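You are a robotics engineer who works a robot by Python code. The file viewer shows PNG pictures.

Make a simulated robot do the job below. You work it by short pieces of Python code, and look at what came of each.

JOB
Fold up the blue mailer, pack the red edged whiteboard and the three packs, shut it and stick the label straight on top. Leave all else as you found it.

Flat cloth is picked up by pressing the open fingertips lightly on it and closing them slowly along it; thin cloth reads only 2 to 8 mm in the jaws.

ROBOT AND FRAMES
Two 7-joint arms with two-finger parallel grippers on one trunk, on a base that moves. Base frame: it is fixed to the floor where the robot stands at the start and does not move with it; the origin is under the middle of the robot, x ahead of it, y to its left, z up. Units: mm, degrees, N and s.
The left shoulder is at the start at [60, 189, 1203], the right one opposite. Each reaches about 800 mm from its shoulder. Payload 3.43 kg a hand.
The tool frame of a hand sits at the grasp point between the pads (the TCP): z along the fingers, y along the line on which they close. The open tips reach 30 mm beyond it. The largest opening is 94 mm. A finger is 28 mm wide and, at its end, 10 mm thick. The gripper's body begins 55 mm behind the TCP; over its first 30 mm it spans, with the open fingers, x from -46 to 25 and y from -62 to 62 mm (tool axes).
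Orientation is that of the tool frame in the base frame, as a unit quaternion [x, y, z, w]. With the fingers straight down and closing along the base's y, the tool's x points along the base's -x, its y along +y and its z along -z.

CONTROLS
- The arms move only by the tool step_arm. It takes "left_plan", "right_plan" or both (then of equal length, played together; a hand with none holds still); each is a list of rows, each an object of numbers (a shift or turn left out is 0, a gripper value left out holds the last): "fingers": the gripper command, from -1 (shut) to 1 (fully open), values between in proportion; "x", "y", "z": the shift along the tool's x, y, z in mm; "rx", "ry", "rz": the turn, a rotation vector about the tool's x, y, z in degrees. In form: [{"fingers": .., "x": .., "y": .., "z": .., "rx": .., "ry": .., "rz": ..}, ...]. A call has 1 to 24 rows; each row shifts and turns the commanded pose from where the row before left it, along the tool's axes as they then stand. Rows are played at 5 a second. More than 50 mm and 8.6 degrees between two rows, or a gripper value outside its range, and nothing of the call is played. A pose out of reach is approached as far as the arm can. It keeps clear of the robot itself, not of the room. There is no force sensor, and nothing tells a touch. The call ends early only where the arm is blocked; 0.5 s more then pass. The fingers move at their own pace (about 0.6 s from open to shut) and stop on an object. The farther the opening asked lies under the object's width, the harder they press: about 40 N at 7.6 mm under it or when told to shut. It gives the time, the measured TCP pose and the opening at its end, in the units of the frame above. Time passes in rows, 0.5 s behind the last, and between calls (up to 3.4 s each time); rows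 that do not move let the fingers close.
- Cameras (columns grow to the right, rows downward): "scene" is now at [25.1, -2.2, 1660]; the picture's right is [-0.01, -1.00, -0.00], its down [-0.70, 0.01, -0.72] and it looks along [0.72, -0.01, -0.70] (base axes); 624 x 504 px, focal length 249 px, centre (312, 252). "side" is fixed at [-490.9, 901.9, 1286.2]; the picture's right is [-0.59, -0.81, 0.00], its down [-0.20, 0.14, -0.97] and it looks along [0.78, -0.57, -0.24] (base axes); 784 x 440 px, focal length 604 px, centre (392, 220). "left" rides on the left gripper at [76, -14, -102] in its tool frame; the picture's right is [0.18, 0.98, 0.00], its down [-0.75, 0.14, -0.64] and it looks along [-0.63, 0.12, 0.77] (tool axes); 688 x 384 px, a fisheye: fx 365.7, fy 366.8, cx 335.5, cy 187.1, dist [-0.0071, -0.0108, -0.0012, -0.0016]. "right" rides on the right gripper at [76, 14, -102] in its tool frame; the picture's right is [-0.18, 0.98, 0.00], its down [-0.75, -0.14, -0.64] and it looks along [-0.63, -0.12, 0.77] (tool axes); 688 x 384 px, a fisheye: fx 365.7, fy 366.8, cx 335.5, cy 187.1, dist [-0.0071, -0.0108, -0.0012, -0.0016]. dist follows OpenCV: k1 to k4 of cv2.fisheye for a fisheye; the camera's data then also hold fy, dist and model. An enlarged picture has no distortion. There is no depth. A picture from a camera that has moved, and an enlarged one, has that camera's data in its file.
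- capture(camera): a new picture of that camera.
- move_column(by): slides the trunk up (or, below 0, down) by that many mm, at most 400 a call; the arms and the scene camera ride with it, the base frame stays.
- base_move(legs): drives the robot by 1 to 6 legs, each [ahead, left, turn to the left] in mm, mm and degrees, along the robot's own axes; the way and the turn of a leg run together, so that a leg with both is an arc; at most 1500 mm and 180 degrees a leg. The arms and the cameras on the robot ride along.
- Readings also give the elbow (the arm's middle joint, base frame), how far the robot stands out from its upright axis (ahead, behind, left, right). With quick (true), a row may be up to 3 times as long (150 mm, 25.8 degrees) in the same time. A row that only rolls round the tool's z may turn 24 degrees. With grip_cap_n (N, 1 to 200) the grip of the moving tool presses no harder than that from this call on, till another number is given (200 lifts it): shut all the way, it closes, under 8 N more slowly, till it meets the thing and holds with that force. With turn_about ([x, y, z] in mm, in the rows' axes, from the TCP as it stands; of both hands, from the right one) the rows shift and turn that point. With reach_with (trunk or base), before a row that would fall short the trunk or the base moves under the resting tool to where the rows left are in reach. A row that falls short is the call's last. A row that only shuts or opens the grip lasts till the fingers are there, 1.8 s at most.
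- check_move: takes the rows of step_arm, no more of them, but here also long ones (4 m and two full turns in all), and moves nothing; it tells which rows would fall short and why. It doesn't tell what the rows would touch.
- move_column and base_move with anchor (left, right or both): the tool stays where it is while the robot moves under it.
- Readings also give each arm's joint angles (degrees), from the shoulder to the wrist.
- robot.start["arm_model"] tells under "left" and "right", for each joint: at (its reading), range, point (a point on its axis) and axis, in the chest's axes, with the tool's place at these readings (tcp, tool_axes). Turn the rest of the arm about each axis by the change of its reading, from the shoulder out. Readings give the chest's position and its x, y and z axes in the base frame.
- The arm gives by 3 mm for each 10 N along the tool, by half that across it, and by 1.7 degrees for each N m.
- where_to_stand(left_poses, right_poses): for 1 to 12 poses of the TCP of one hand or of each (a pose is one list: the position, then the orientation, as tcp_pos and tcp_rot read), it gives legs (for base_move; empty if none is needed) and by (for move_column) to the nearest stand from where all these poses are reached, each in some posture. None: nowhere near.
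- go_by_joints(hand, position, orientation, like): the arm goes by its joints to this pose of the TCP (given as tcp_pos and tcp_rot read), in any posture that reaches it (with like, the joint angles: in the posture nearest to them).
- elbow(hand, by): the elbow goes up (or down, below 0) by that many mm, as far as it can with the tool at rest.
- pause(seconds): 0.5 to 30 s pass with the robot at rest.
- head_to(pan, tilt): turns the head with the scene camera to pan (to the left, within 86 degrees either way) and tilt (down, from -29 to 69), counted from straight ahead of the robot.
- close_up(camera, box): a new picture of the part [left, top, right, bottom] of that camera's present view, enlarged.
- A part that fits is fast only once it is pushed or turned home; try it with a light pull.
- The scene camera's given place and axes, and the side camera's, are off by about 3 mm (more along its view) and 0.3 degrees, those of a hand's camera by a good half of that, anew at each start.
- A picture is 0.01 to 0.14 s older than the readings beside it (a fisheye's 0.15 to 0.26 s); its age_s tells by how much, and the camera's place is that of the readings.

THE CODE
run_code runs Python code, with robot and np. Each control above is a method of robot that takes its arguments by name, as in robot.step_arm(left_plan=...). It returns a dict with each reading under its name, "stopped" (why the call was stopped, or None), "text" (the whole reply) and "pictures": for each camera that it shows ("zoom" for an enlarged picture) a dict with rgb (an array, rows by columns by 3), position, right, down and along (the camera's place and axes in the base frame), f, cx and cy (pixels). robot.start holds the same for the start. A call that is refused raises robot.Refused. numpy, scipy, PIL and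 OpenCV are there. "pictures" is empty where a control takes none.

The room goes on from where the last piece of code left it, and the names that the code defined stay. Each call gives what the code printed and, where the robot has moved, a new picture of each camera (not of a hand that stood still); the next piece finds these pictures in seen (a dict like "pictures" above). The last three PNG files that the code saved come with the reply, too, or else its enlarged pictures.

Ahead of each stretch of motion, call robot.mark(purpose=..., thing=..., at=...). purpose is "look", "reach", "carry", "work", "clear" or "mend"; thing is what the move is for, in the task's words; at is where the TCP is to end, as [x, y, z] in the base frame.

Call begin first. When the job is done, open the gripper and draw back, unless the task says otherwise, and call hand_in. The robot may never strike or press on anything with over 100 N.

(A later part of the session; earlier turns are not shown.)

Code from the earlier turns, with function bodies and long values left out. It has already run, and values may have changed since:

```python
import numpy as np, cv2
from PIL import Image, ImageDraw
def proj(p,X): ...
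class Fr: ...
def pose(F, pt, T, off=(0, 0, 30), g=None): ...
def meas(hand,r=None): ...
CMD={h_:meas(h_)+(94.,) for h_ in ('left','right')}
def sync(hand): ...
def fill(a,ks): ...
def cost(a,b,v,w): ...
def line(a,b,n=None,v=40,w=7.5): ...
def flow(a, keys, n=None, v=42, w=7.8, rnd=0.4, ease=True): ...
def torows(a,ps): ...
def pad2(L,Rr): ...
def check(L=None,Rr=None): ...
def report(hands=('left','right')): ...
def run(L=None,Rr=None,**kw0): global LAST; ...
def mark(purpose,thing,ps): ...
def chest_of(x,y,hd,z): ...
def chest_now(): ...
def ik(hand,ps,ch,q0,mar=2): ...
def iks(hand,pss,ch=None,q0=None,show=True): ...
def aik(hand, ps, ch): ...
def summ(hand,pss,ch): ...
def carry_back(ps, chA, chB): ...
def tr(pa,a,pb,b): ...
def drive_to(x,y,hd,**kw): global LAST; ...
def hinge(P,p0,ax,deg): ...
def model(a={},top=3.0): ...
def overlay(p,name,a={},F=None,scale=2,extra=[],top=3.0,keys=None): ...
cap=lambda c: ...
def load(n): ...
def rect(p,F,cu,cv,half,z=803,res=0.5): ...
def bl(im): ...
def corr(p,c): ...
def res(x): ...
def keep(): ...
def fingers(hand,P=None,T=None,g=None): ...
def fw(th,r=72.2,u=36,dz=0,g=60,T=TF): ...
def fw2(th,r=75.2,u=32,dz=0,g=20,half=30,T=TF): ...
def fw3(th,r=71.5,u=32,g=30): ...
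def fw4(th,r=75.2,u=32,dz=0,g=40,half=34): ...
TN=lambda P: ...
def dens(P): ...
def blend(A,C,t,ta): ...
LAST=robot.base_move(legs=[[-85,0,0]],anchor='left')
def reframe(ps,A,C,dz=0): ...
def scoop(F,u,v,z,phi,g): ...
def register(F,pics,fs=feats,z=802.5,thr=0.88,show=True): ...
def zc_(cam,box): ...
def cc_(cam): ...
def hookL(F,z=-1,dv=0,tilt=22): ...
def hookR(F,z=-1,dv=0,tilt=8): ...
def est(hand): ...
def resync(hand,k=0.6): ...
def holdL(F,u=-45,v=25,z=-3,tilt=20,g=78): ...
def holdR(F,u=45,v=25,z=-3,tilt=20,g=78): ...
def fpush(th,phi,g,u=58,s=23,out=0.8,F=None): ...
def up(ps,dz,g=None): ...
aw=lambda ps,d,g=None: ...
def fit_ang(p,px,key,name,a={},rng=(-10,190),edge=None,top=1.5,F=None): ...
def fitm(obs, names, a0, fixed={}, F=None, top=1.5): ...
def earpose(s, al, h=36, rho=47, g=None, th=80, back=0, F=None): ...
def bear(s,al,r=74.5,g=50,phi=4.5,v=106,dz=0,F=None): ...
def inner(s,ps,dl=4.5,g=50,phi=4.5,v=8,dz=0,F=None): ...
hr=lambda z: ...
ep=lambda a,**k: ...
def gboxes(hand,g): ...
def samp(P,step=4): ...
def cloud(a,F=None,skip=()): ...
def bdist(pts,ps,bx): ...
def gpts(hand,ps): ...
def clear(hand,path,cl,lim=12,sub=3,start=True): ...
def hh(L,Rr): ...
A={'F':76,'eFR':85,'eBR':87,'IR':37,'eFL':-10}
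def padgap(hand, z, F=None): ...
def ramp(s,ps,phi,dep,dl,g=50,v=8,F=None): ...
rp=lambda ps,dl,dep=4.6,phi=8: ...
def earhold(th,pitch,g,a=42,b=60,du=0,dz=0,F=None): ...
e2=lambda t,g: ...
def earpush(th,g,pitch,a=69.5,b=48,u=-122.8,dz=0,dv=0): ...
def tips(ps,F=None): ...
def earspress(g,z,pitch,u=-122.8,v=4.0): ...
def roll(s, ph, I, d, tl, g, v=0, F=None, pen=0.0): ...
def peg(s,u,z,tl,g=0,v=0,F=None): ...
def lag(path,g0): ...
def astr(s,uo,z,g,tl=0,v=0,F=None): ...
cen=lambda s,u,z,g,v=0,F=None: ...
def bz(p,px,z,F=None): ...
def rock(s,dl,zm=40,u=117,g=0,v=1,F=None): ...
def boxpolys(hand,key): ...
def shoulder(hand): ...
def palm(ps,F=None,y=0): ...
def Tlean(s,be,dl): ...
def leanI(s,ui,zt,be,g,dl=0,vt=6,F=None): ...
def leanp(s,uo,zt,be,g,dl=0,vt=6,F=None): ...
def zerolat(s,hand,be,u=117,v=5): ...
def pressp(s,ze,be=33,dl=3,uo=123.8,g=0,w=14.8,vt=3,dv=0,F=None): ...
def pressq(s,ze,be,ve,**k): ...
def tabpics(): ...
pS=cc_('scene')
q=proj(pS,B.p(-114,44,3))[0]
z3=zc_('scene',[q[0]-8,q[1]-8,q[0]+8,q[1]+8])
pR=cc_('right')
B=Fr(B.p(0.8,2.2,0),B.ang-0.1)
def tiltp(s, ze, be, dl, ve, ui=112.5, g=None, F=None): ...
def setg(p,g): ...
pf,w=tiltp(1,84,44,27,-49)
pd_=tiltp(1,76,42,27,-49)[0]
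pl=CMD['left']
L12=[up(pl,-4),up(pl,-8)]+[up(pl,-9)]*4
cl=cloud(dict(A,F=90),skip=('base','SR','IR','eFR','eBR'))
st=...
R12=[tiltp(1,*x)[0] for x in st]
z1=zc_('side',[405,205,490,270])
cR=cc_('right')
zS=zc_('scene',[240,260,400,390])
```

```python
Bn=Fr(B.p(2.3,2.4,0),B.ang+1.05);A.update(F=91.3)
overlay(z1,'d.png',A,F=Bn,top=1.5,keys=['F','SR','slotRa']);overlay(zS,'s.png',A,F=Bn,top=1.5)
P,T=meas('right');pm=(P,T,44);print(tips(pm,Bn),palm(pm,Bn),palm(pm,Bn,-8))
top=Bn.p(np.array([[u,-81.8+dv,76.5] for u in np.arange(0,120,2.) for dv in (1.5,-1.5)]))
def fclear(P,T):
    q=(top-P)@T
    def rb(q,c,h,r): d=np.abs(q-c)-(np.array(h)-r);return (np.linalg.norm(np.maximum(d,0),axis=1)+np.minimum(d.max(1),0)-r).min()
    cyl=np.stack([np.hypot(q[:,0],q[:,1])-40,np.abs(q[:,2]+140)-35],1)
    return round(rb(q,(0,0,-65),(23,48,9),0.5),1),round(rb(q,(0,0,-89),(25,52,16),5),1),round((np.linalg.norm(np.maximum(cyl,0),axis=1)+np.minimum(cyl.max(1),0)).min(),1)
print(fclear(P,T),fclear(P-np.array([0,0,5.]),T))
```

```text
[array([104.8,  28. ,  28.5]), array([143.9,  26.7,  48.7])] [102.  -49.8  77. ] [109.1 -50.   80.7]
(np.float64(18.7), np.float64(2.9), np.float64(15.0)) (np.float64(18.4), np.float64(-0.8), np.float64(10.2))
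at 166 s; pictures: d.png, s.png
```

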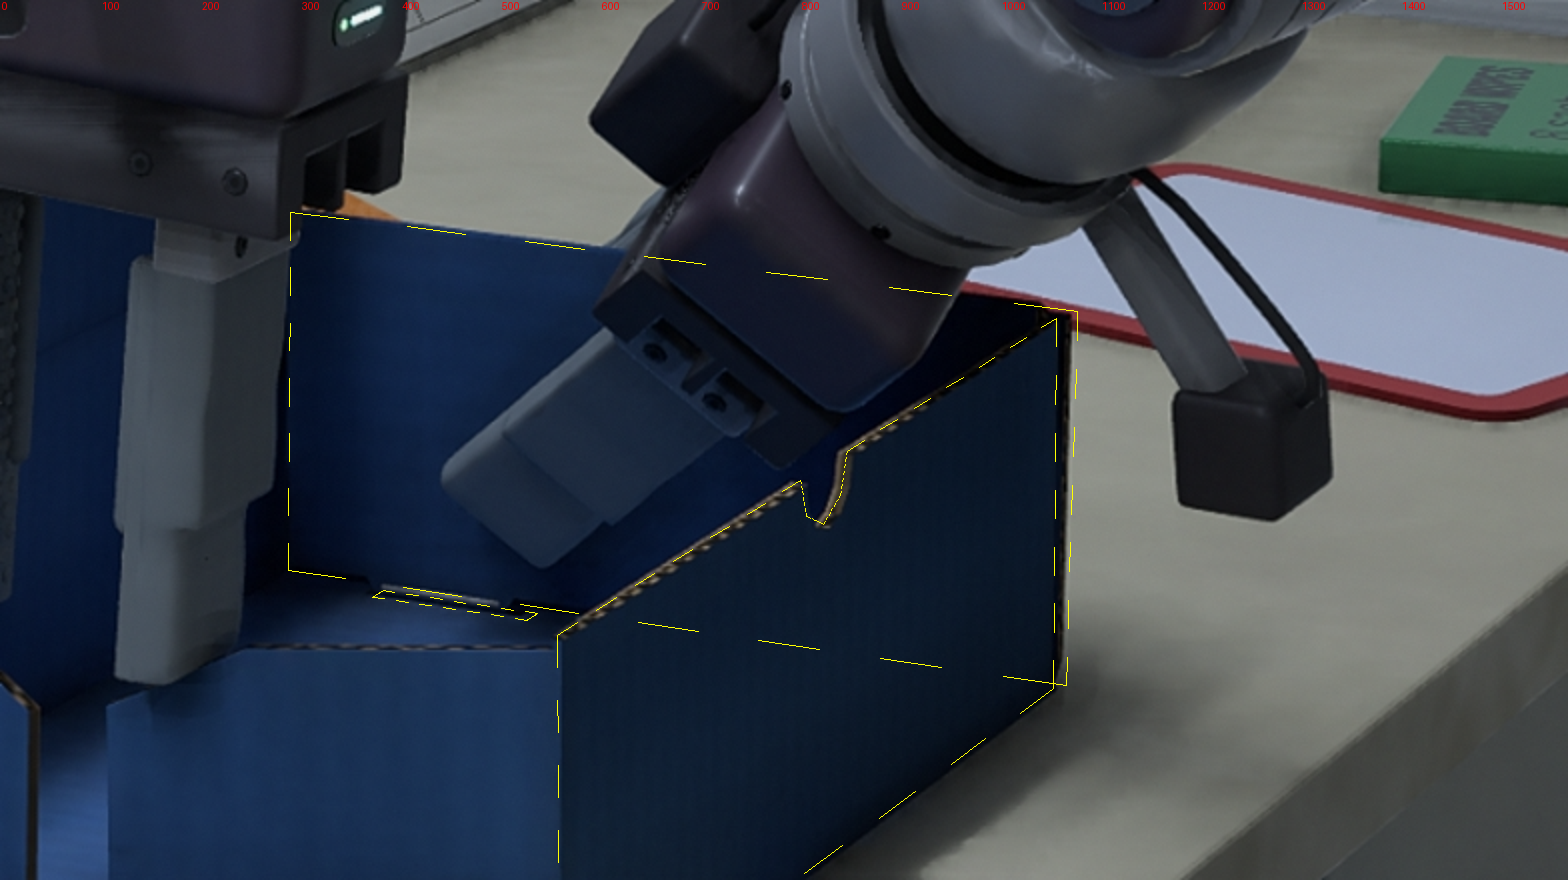

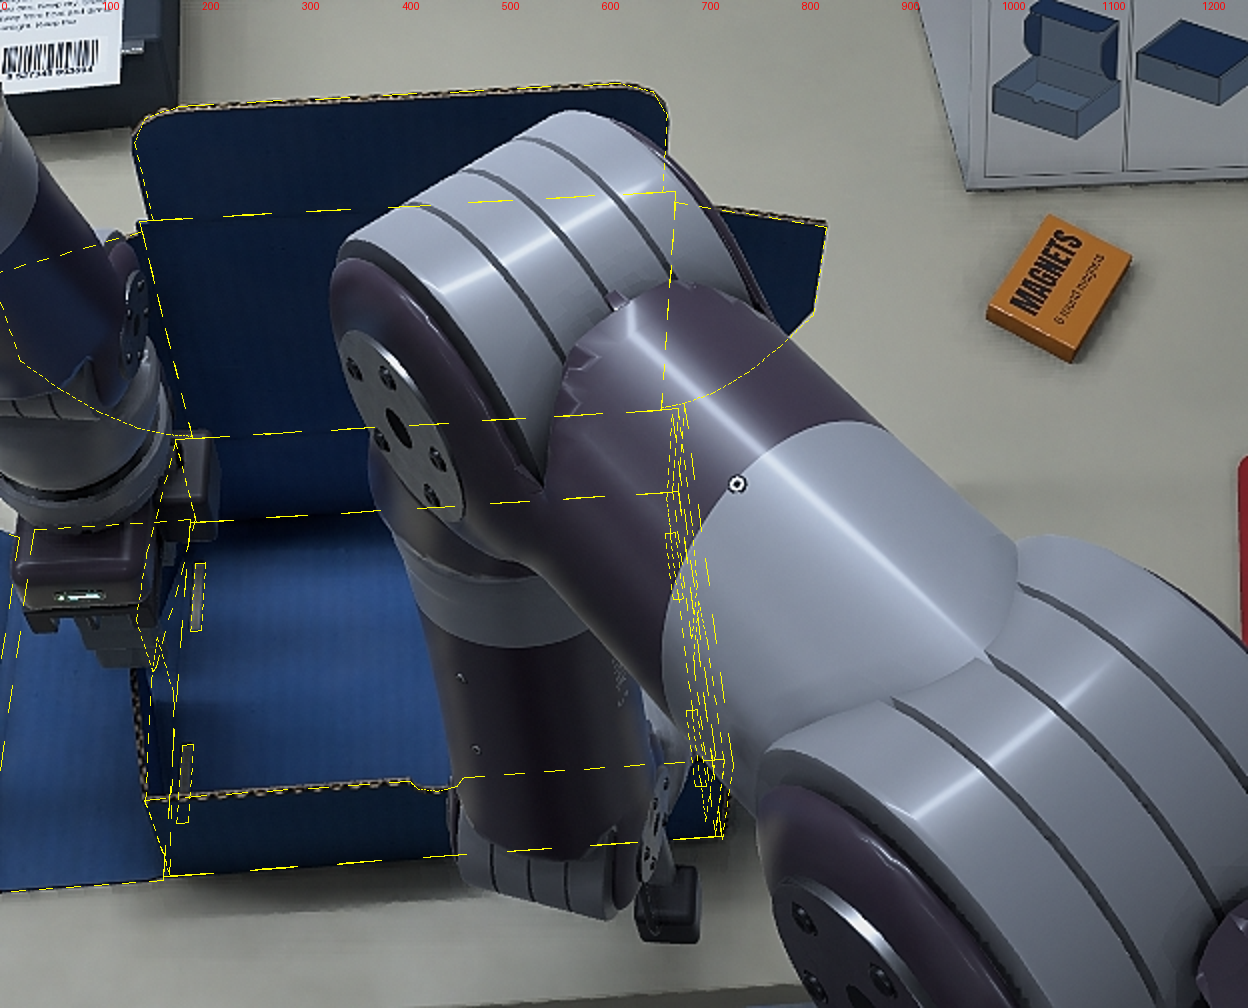

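```python
B=Bn
pf,w=tiltp(1,85,43,25,-46);print(w)
R13=[setg(pf,w+1),setg(pf,0)]+[aw(pf,(0.04*d,0.25*d,-d),0) for d in (4,9,14,18,21)]
print(check(None,R13)[:40])
mark('work','blue mailer: press the right inner wall out and its top down till the tabs click',R13[-1])
run(None,R13,grip_cap_n=8.5)
P,T=meas('right');pm=(P,T,LAST['right_grip_width']);print(tips(pm),palm(pm),palm(pm,B,-8),LAST['text'][-100:])
z1=zc_('side',[416,246,440,260]); Image.fromarray(z1['rgb']).resize((1176,660),Image.BICUBIC).save('d.png')
z2=zc_('right',[100,170,230,290]); Image.fromarray((np.clip((z2['rgb']/255.)**0.55,0,1)*255).astype(np.uint8)).save('r.png')
```

```text
33.54681407998282
CHECK: every row is in reach
every row is in reach
STOPPED stopped in row 7 (right hand): the arm was blocked; the commanded pose is now the measured one time_s: 168.8
left_tcp_pos: [600.0, 98.9, 898.3]
left_tcp_rot: [0.535, 0.844, 0.035, 0.019]
left_grip_width: 34.2
left_joint angles: [-1.3, 26.9, 53.2, 79.8, -2.6, 15.6, -83.1]
left_elbow: [469.7, 44.7, 1346.5]
right_tcp_pos: [711.0, -118.1, 854.4]
right_tcp_rot: [-0.281, 0.869, -0.114, 0.391]
right_grip_width: 34.3
right_joint angles: [-35.7, 68.7, 10.2, 108.1, 51.4, -52.2, -26.7]
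right_elbow: [557.9, -122.6, 1260.7]
right joints allow a turn about the tool's z of: [200.0, -140.0]
trunk travel left (down, up): [-784.0, 206.0]
robot x, y, heading: [263.7, -237.1, 22.0]
stands out: [489.0, 253.0, 285.0, 280.0]
chest position: [264.7, -233.3, 1209.7]
chest axes: [[0.9265, 0.3762, -0.0003], [-0.3762, 0.9265, -0.0005], [0.0001, 0.0006, 1.0]]
head pan, tilt: [-0.5, 44.0]
stopped in row 7 (right hand): the arm was blocked; the commanded pose is now the measured one
left tip(box) [-129.89    9.12   68.4 ] err [-0.12  2.28  8.8 ] rot err [1.47 0.23 0.26] grip 34.2 q [-1.3, 26.9, 53.2, 79.8, -2.6, 15.6, -83.1]
right tip(box) [123.06  32.54  34.35] err [-1.59 -2.09 17.64] rot err [-0.32  0.3   0.11] grip 34.3 q [-35.7, 68.7, 10.2, 108.1, 51.4, -52.2, -26.7]
[array([107.5,  32.5,  27.2]), array([138.6,  32.6,  41.5])] [103.5 -42.7  77.7] [110.7 -42.7  81. ] 44.0]
stopped in row 7 (right hand): the arm was blocked; the commanded pose is now the measured one
at 169 s; pictures: scene, right, side, d.png, r.png
```

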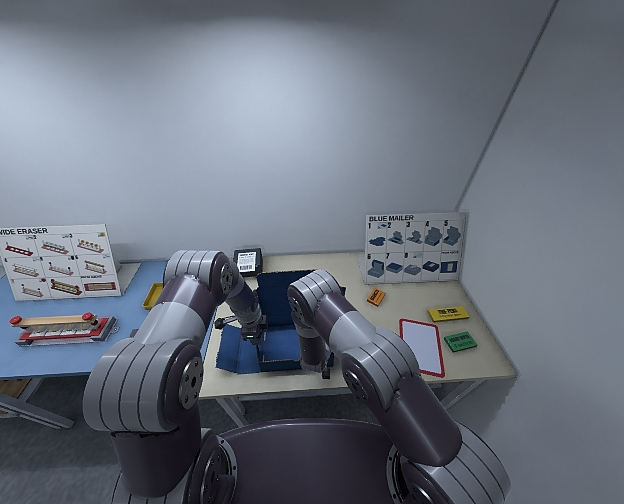

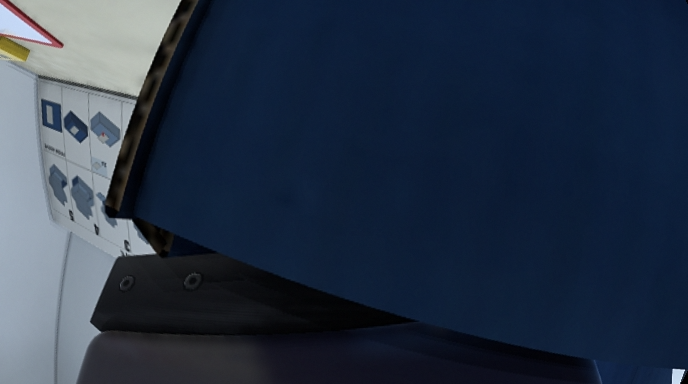

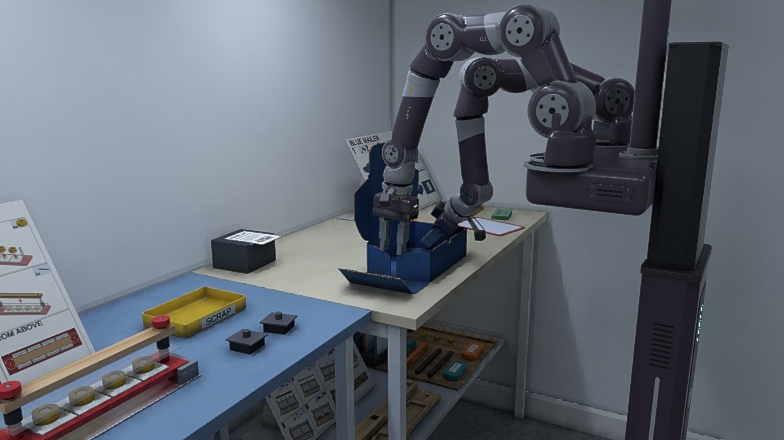

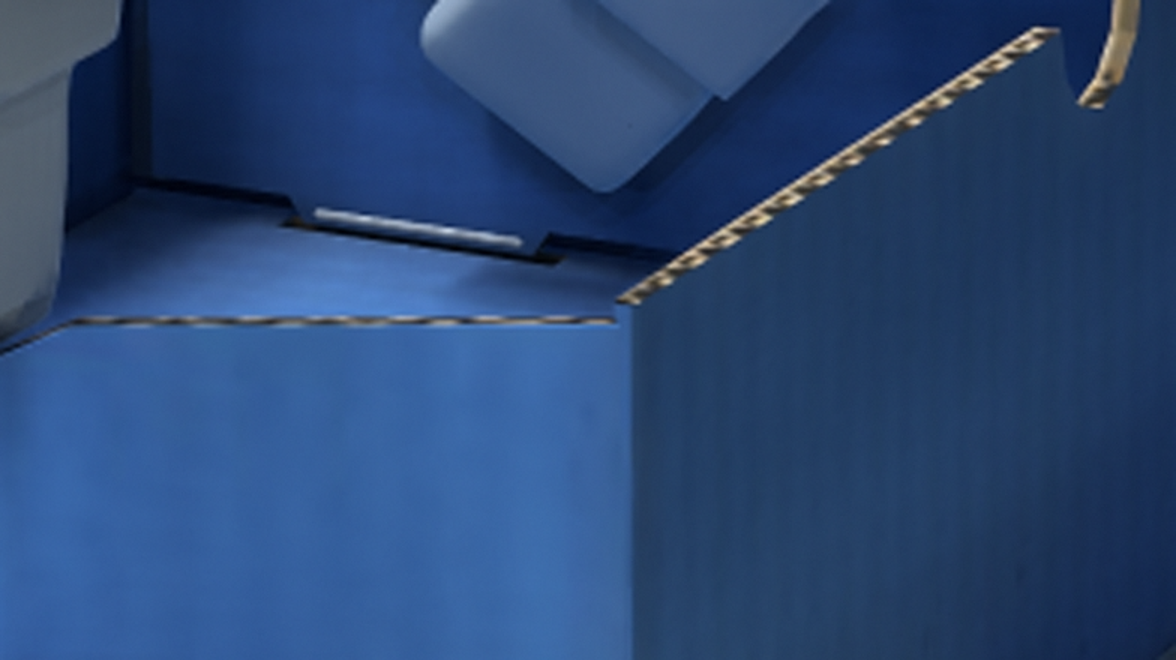

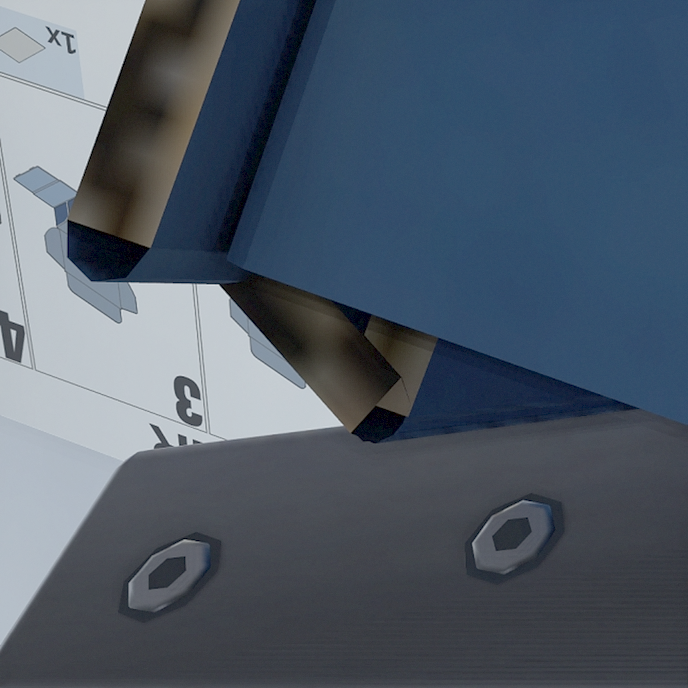

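```python
sync('left');sync('right')
p=CMD['right'];R14=[aw(p,(0.04*d,0.25*d,-d),0) for d in (4,8.5,12,14.5)]
mark('work','blue mailer: press the right inner wall out and its top down till the tabs click',R14[-1])
run(None,R14)
P,T=meas('right');pm=(P,T,LAST['right_grip_width']);print(tips(pm),palm(pm),palm(pm,B,-8),LAST['text'][-100:])
top=B.p(np.array([[u,-81.8+dv,76.5] for u in np.arange(0,120,2.) for dv in (1.5,-1.5)]));print(fclear(P,T))
z1=zc_('side',[416,246,440,260]); Image.fromarray(z1['rgb']).resize((1176,660),Image.BICUBIC).save('d.png')
z2=zc_('right',[100,170,230,290]); Image.fromarray((np.clip((z2['rgb']/255.)**0.55,0,1)*255).astype(np.uint8)).save('r.png')
z3=zc_('side',[435,215,475,245]); Image.fromarray((np.clip((z3['rgb']/255.)**0.6,0,1)*255).astype(np.uint8)).resize((1568,880),Image.BICUBIC).save('s.png')
```

```text
left tip(box) [-129.49    8.13   67.6 ] err [ 0.37 -1.07 -0.8 ] rot err [ 0.16 -0.03 -0.26] grip 34.1 q [-1.3, 27.5, 53.1, 79.3, -2.4, 15.6, -83.4]
right tip(box) [123.08  30.71  29.09] err [-0.61 -5.06  9.6 ] rot err [-0.98  0.14 -0.28] grip 37.1 q [-35.3, 69.7, 9.8, 106.7, 52.0, -50.7, -28.1]
t 170.3 chest [262.5, -234.4, 1210.0]
[array([106.2,  30.6,  21.4]), array([140. ,  30.8,  36.8])] [103.2 -43.7  73.7] [110.5 -43.7  77.1] 0.9266, 0.376, 0.0023], [-0.376, 0.9266, 0.0], [-0.0021, -0.0009, 1.0]]
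head pan, tilt: [-0.5, 44.0]
(np.float64(24.7), np.float64(8.2), np.float64(15.1))
at 174 s; pictures: scene, right, side, d.png, r.png, s.png
```

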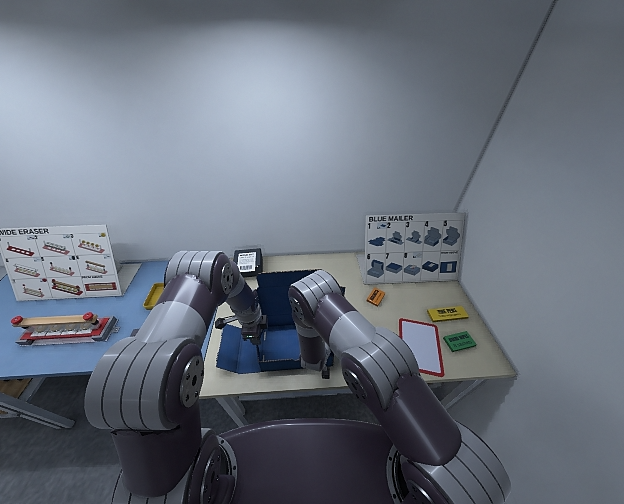

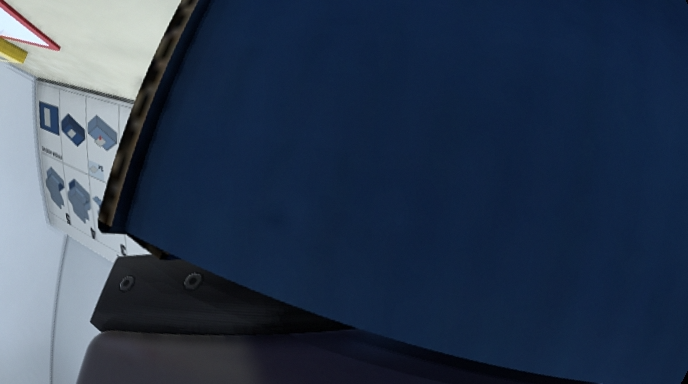

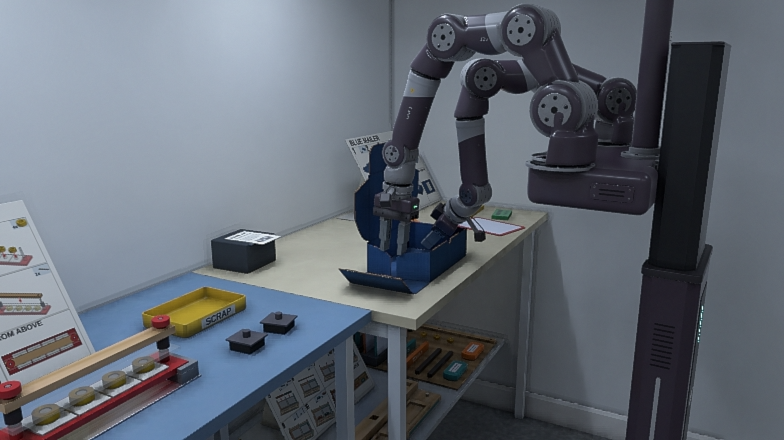

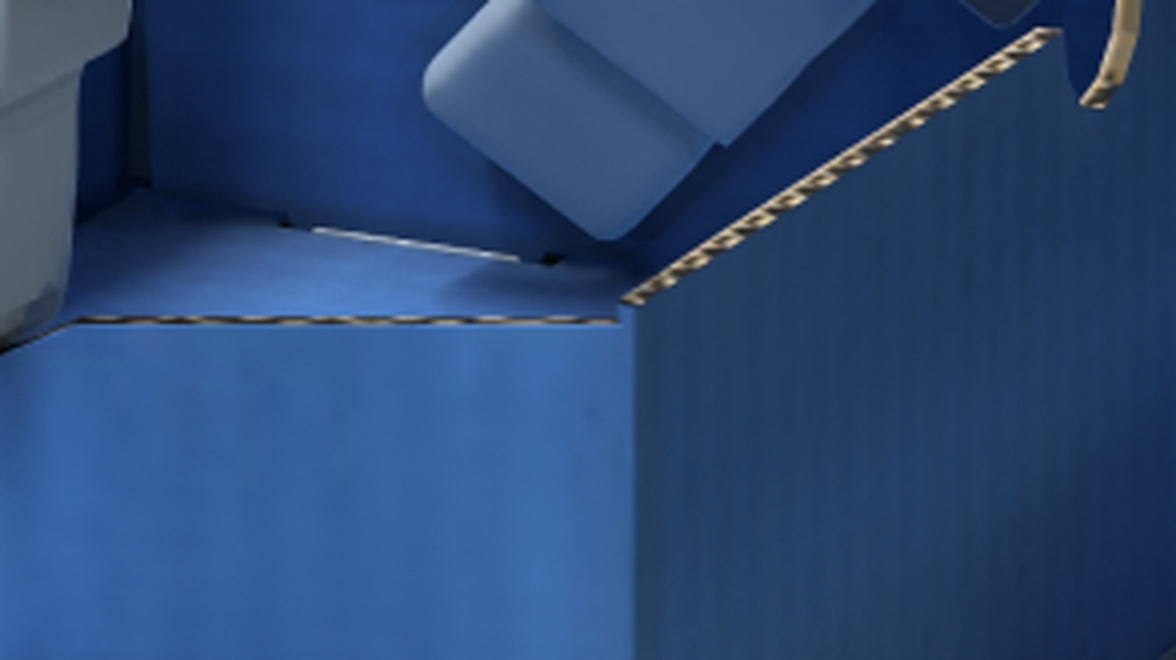

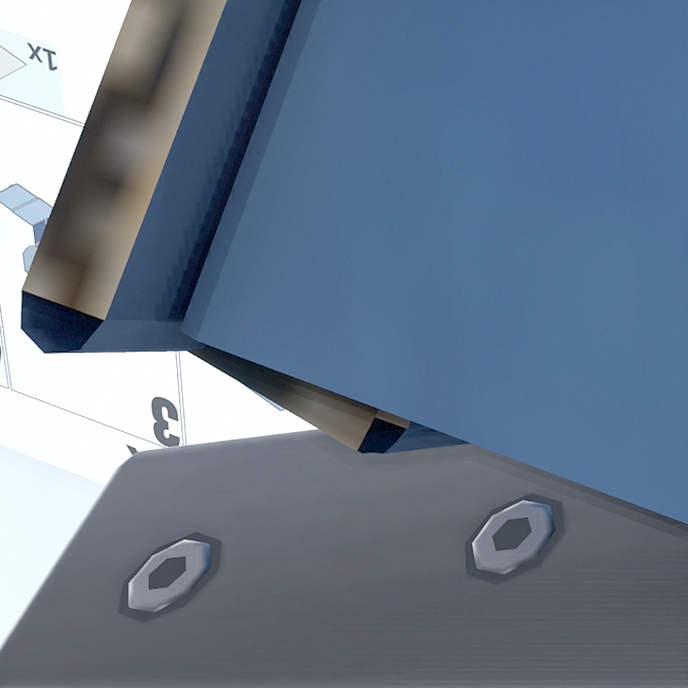

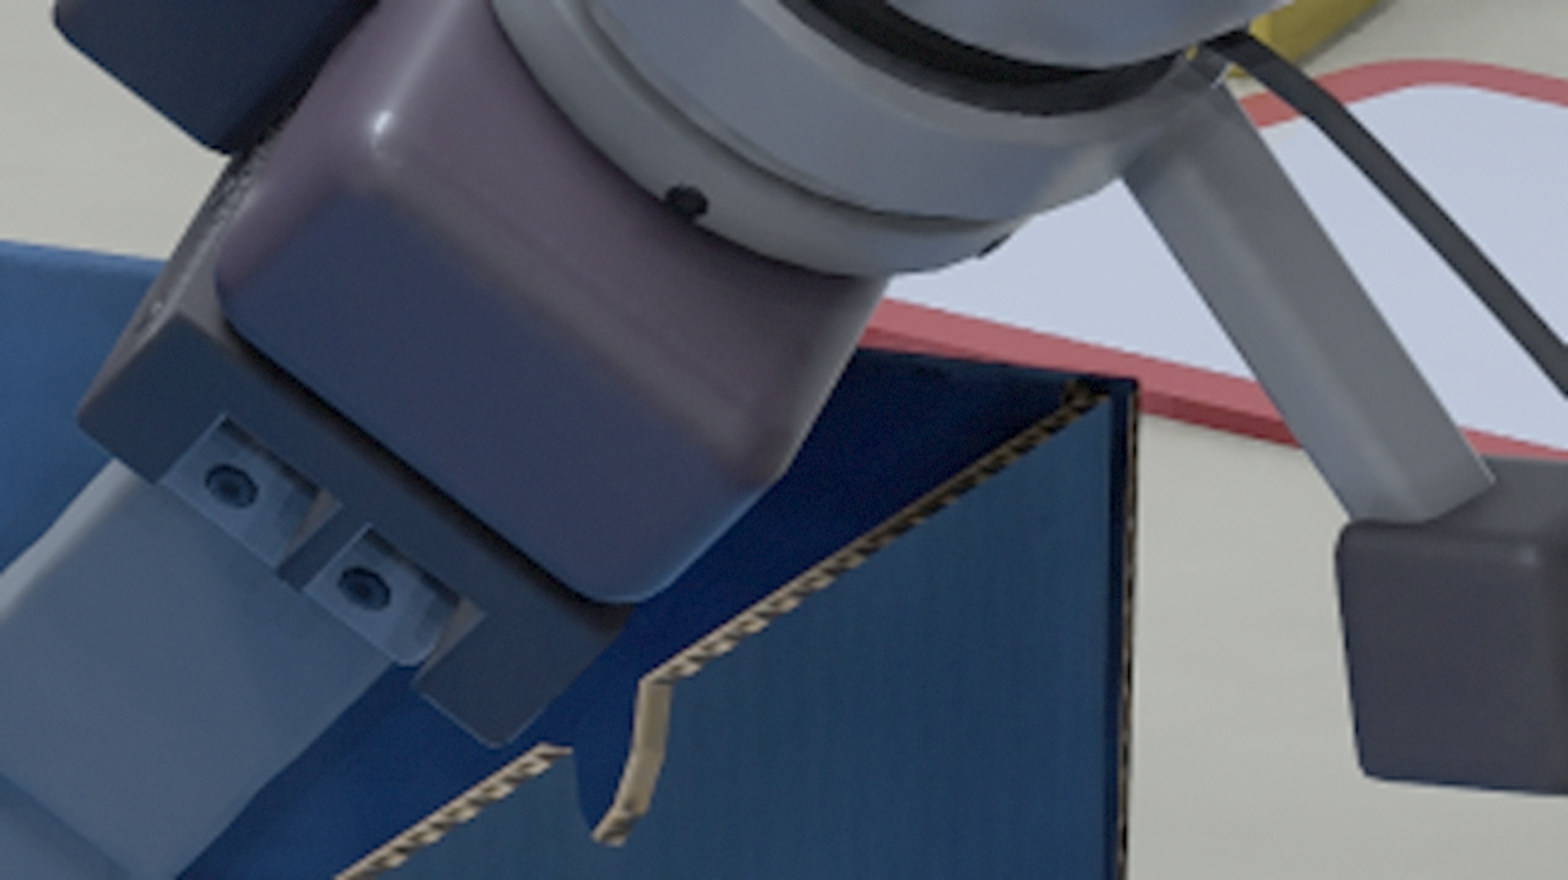

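```python
p=CMD['right'];R15=[aw(p,(0,-1,-1.5),0),aw(p,(0,-2,-3),0)];R15+=[R15[-1]]*2
run(None,R15)
P,T=meas('right');pm=(P,T,LAST['right_grip_width']);print(tips(pm),palm(pm),palm(pm,B,-8),LAST['text'][-100:])
def tabpics():
    z1=zc_('side',[416,246,440,260]); Image.fromarray(z1['rgb']).resize((1176,660),Image.BICUBIC).save('d.png')
    z2=zc_('right',[90,180,220,300]); Image.fromarray((np.clip((z2['rgb']/255.)**0.55,0,1)*255).astype(np.uint8)).save('r.png')
tabpics()
```

```text
left tip(box) [-129.74    7.83   67.7 ] err [ 0.15 -1.3  -0.7 ] rot err [ 0.    0.01 -0.16] grip 34.1 q [-1.3, 27.5, 53.1, 79.3, -2.4, 15.7, -83.4]
right tip(box) [122.7   30.33  27.96] err [-0.96 -3.33 11.6 ] rot err [-1.33  0.14 -0.22] grip 36.9 q [-35.2, 69.7, 9.8, 106.6, 51.9, -50.3, -28.2]
t 176.4 chest [262.6, -234.1, 1210.1]
[array([105.9,  30.1,  20.3]), array([139.5,  30.5,  35.6])] [102.9 -43.8  73.1] [110.2 -43.8  76.4] , 0.3761, 0.0022], [-0.3761, 0.9266, -0.0001], [-0.0021, -0.0007, 1.0]]
head pan, tilt: [-0.5, 44.0]
at 178 s; pictures: scene, side, d.png, r.png
```

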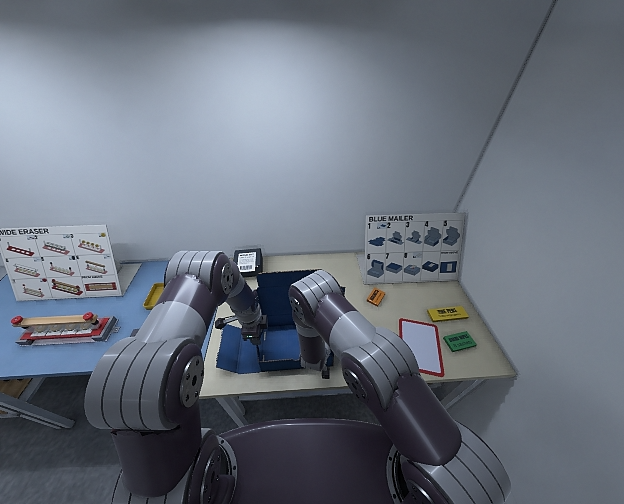

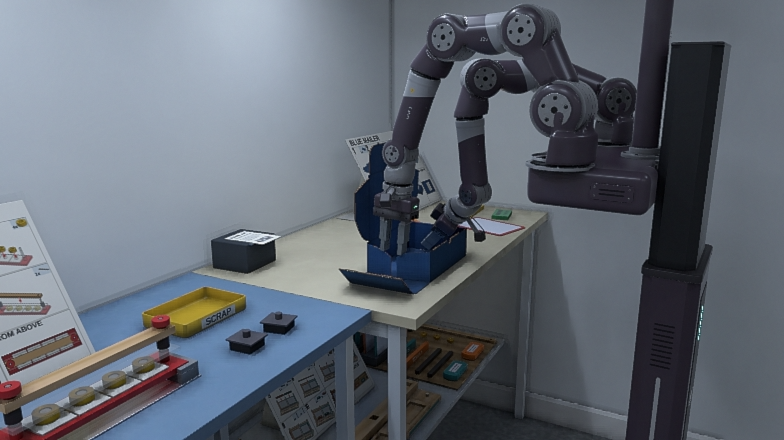

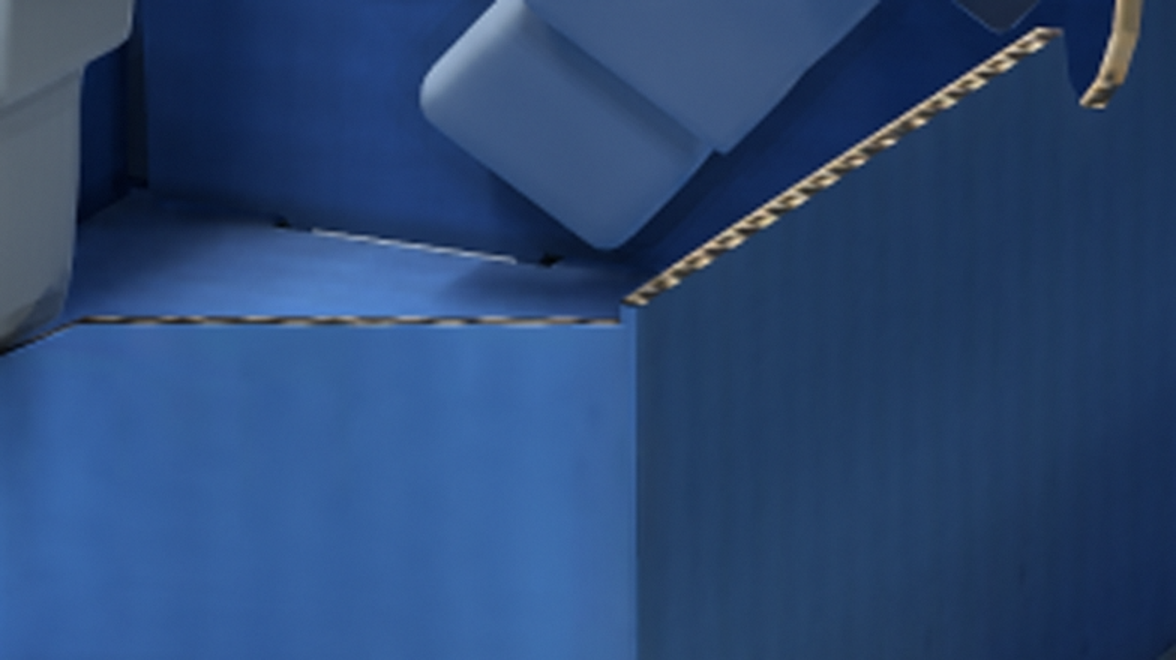

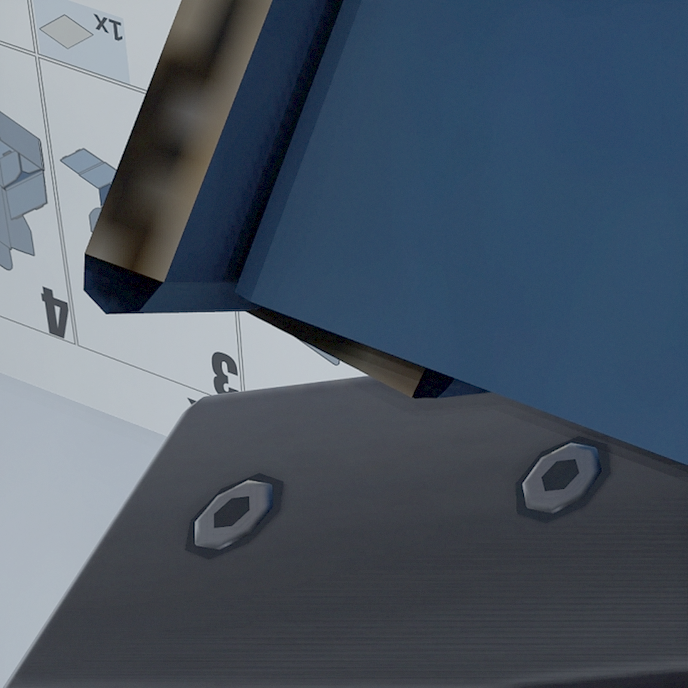

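```python
p=CMD['right'];R16=[aw(p,(0,0,-1.2),0),aw(p,(0,0,-2.2),0),aw(p,(0,0,-2.2),0),aw(p,(0,-1,4),0),aw(p,(-0.5,-2.5,12),0),aw(p,(-1,-3.3,17),0)]
ok=run(None,R16)
if not ok: sync('left');sync('right')
P,T=meas('right');pm=(P,T,LAST['right_grip_width']);print(tips(pm),palm(pm),palm(pm,B,-8),LAST['text'][-100:])
tabpics()
```

```text
STOPPED stopped in row 2 (right hand): the arm was blocked; the commanded pose is now the measured one time_s: 181.2
left_tcp_pos: [601.5, 100.4, 898.6]
left_tcp_rot: [0.535, 0.844, 0.036, 0.019]
left_grip_width: 34.1
left_joint angles: [-1.3, 27.0, 53.2, 79.6, -2.5, 15.5, -83.3]
left_elbow: [468.3, 47.6, 1343.0]
right_tcp_pos: [712.4, -116.4, 850.5]
right_tcp_rot: [-0.284, 0.876, -0.112, 0.374]
right_grip_width: 35.6
right_joint angles: [-34.9, 68.7, 9.8, 107.2, 51.6, -49.4, -28.4]
right_elbow: [562.8, -127.9, 1266.1]
right joints allow a turn about the tool's z of: [200.0, -140.0]
trunk travel left (down, up): [-783.0, 207.0]
robot x, y, heading: [263.6, -237.1, 22.0]
stands out: [491.0, 253.0, 286.0, 279.0]
chest position: [265.5, -234.6, 1210.3]
chest axes: [[0.9265, 0.3764, -0.0007], [-0.3764, 0.9265, -0.0005], [0.0004, 0.0007, 1.0]]
head pan, tilt: [-0.5, 44.0]
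stopped in row 2 (right hand): the arm was blocked; the commanded pose is now the measured one
left tip(box) [-130.62   11.18   68.7 ] err [-0.7  2.   0.3] rot err [0.1  0.06 0.  ] grip 34.1 q [-1.3, 27.0, 53.2, 79.6, -2.5, 15.5, -83.3]
right tip(box) [121.96  33.79  29.64] err [-0.5   3.68 -3.4 ] rot err [-2.07  0.57 -0.06] grip 35.6 q [-34.9, 68.7, 9.8, 107.2, 51.6, -49.4, -28.4]
[array([105.7,  33.5,  22.4]), array([138.2,  34.1,  36.9])] [102.7 -39.8  75.8] [110.  -39.7  79.1] 44.0]
stopped in row 2 (right hand): the arm was blocked; the commanded pose is now the measured one
at 181 s; pictures: scene, side, d.png, r.png
```

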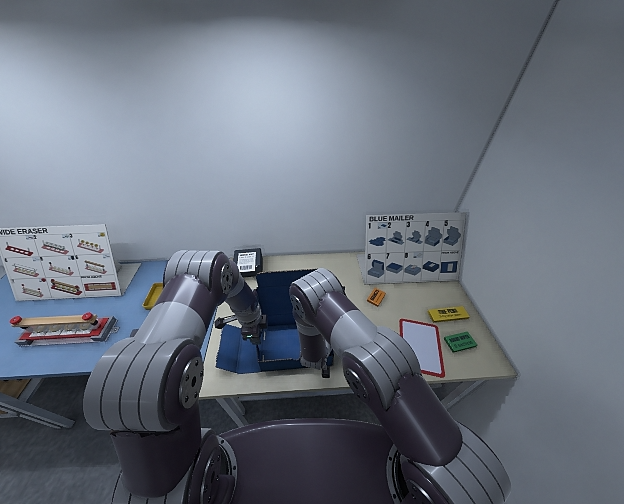

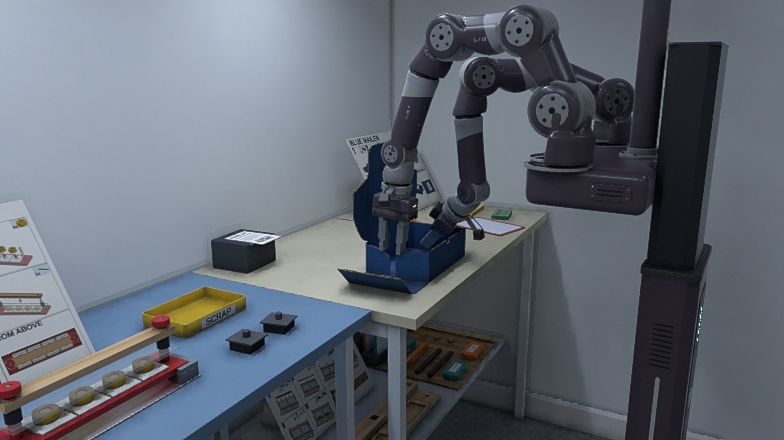

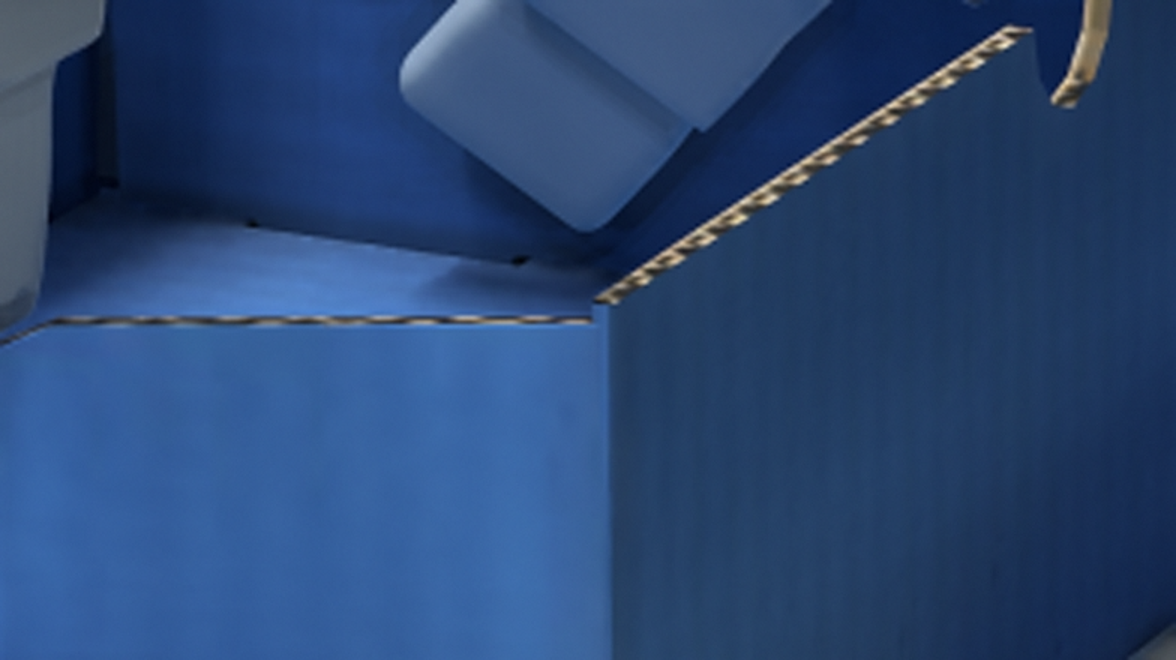

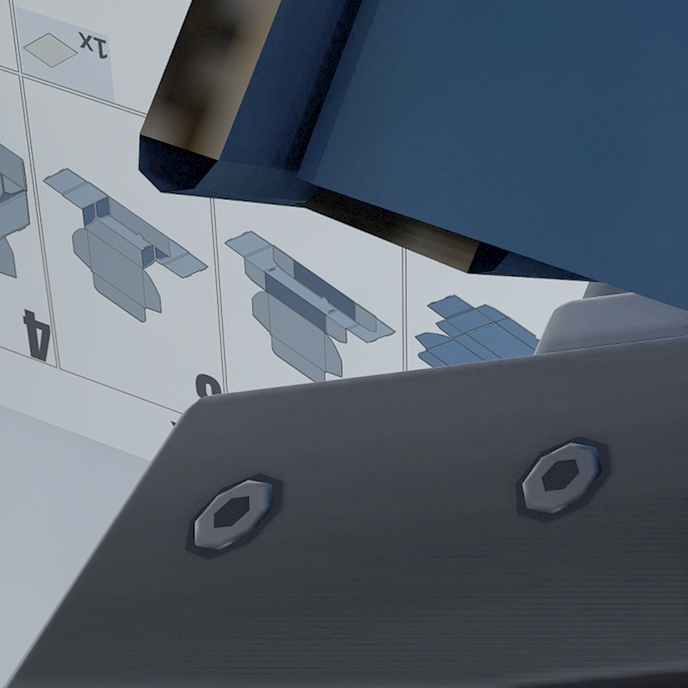

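```python
zS=zc_('scene',[200,260,400,400]);z1=zc_('side',[335,205,490,300])
Bn=Fr(B.p(-0.3,2.7,0),B.ang)
overlay(z1,'d.png',A,F=Bn,top=1.5);overlay(zS,'s.png',A,F=Bn,top=1.5)
```

```text
at 181 s; pictures: d.png, s.png
```

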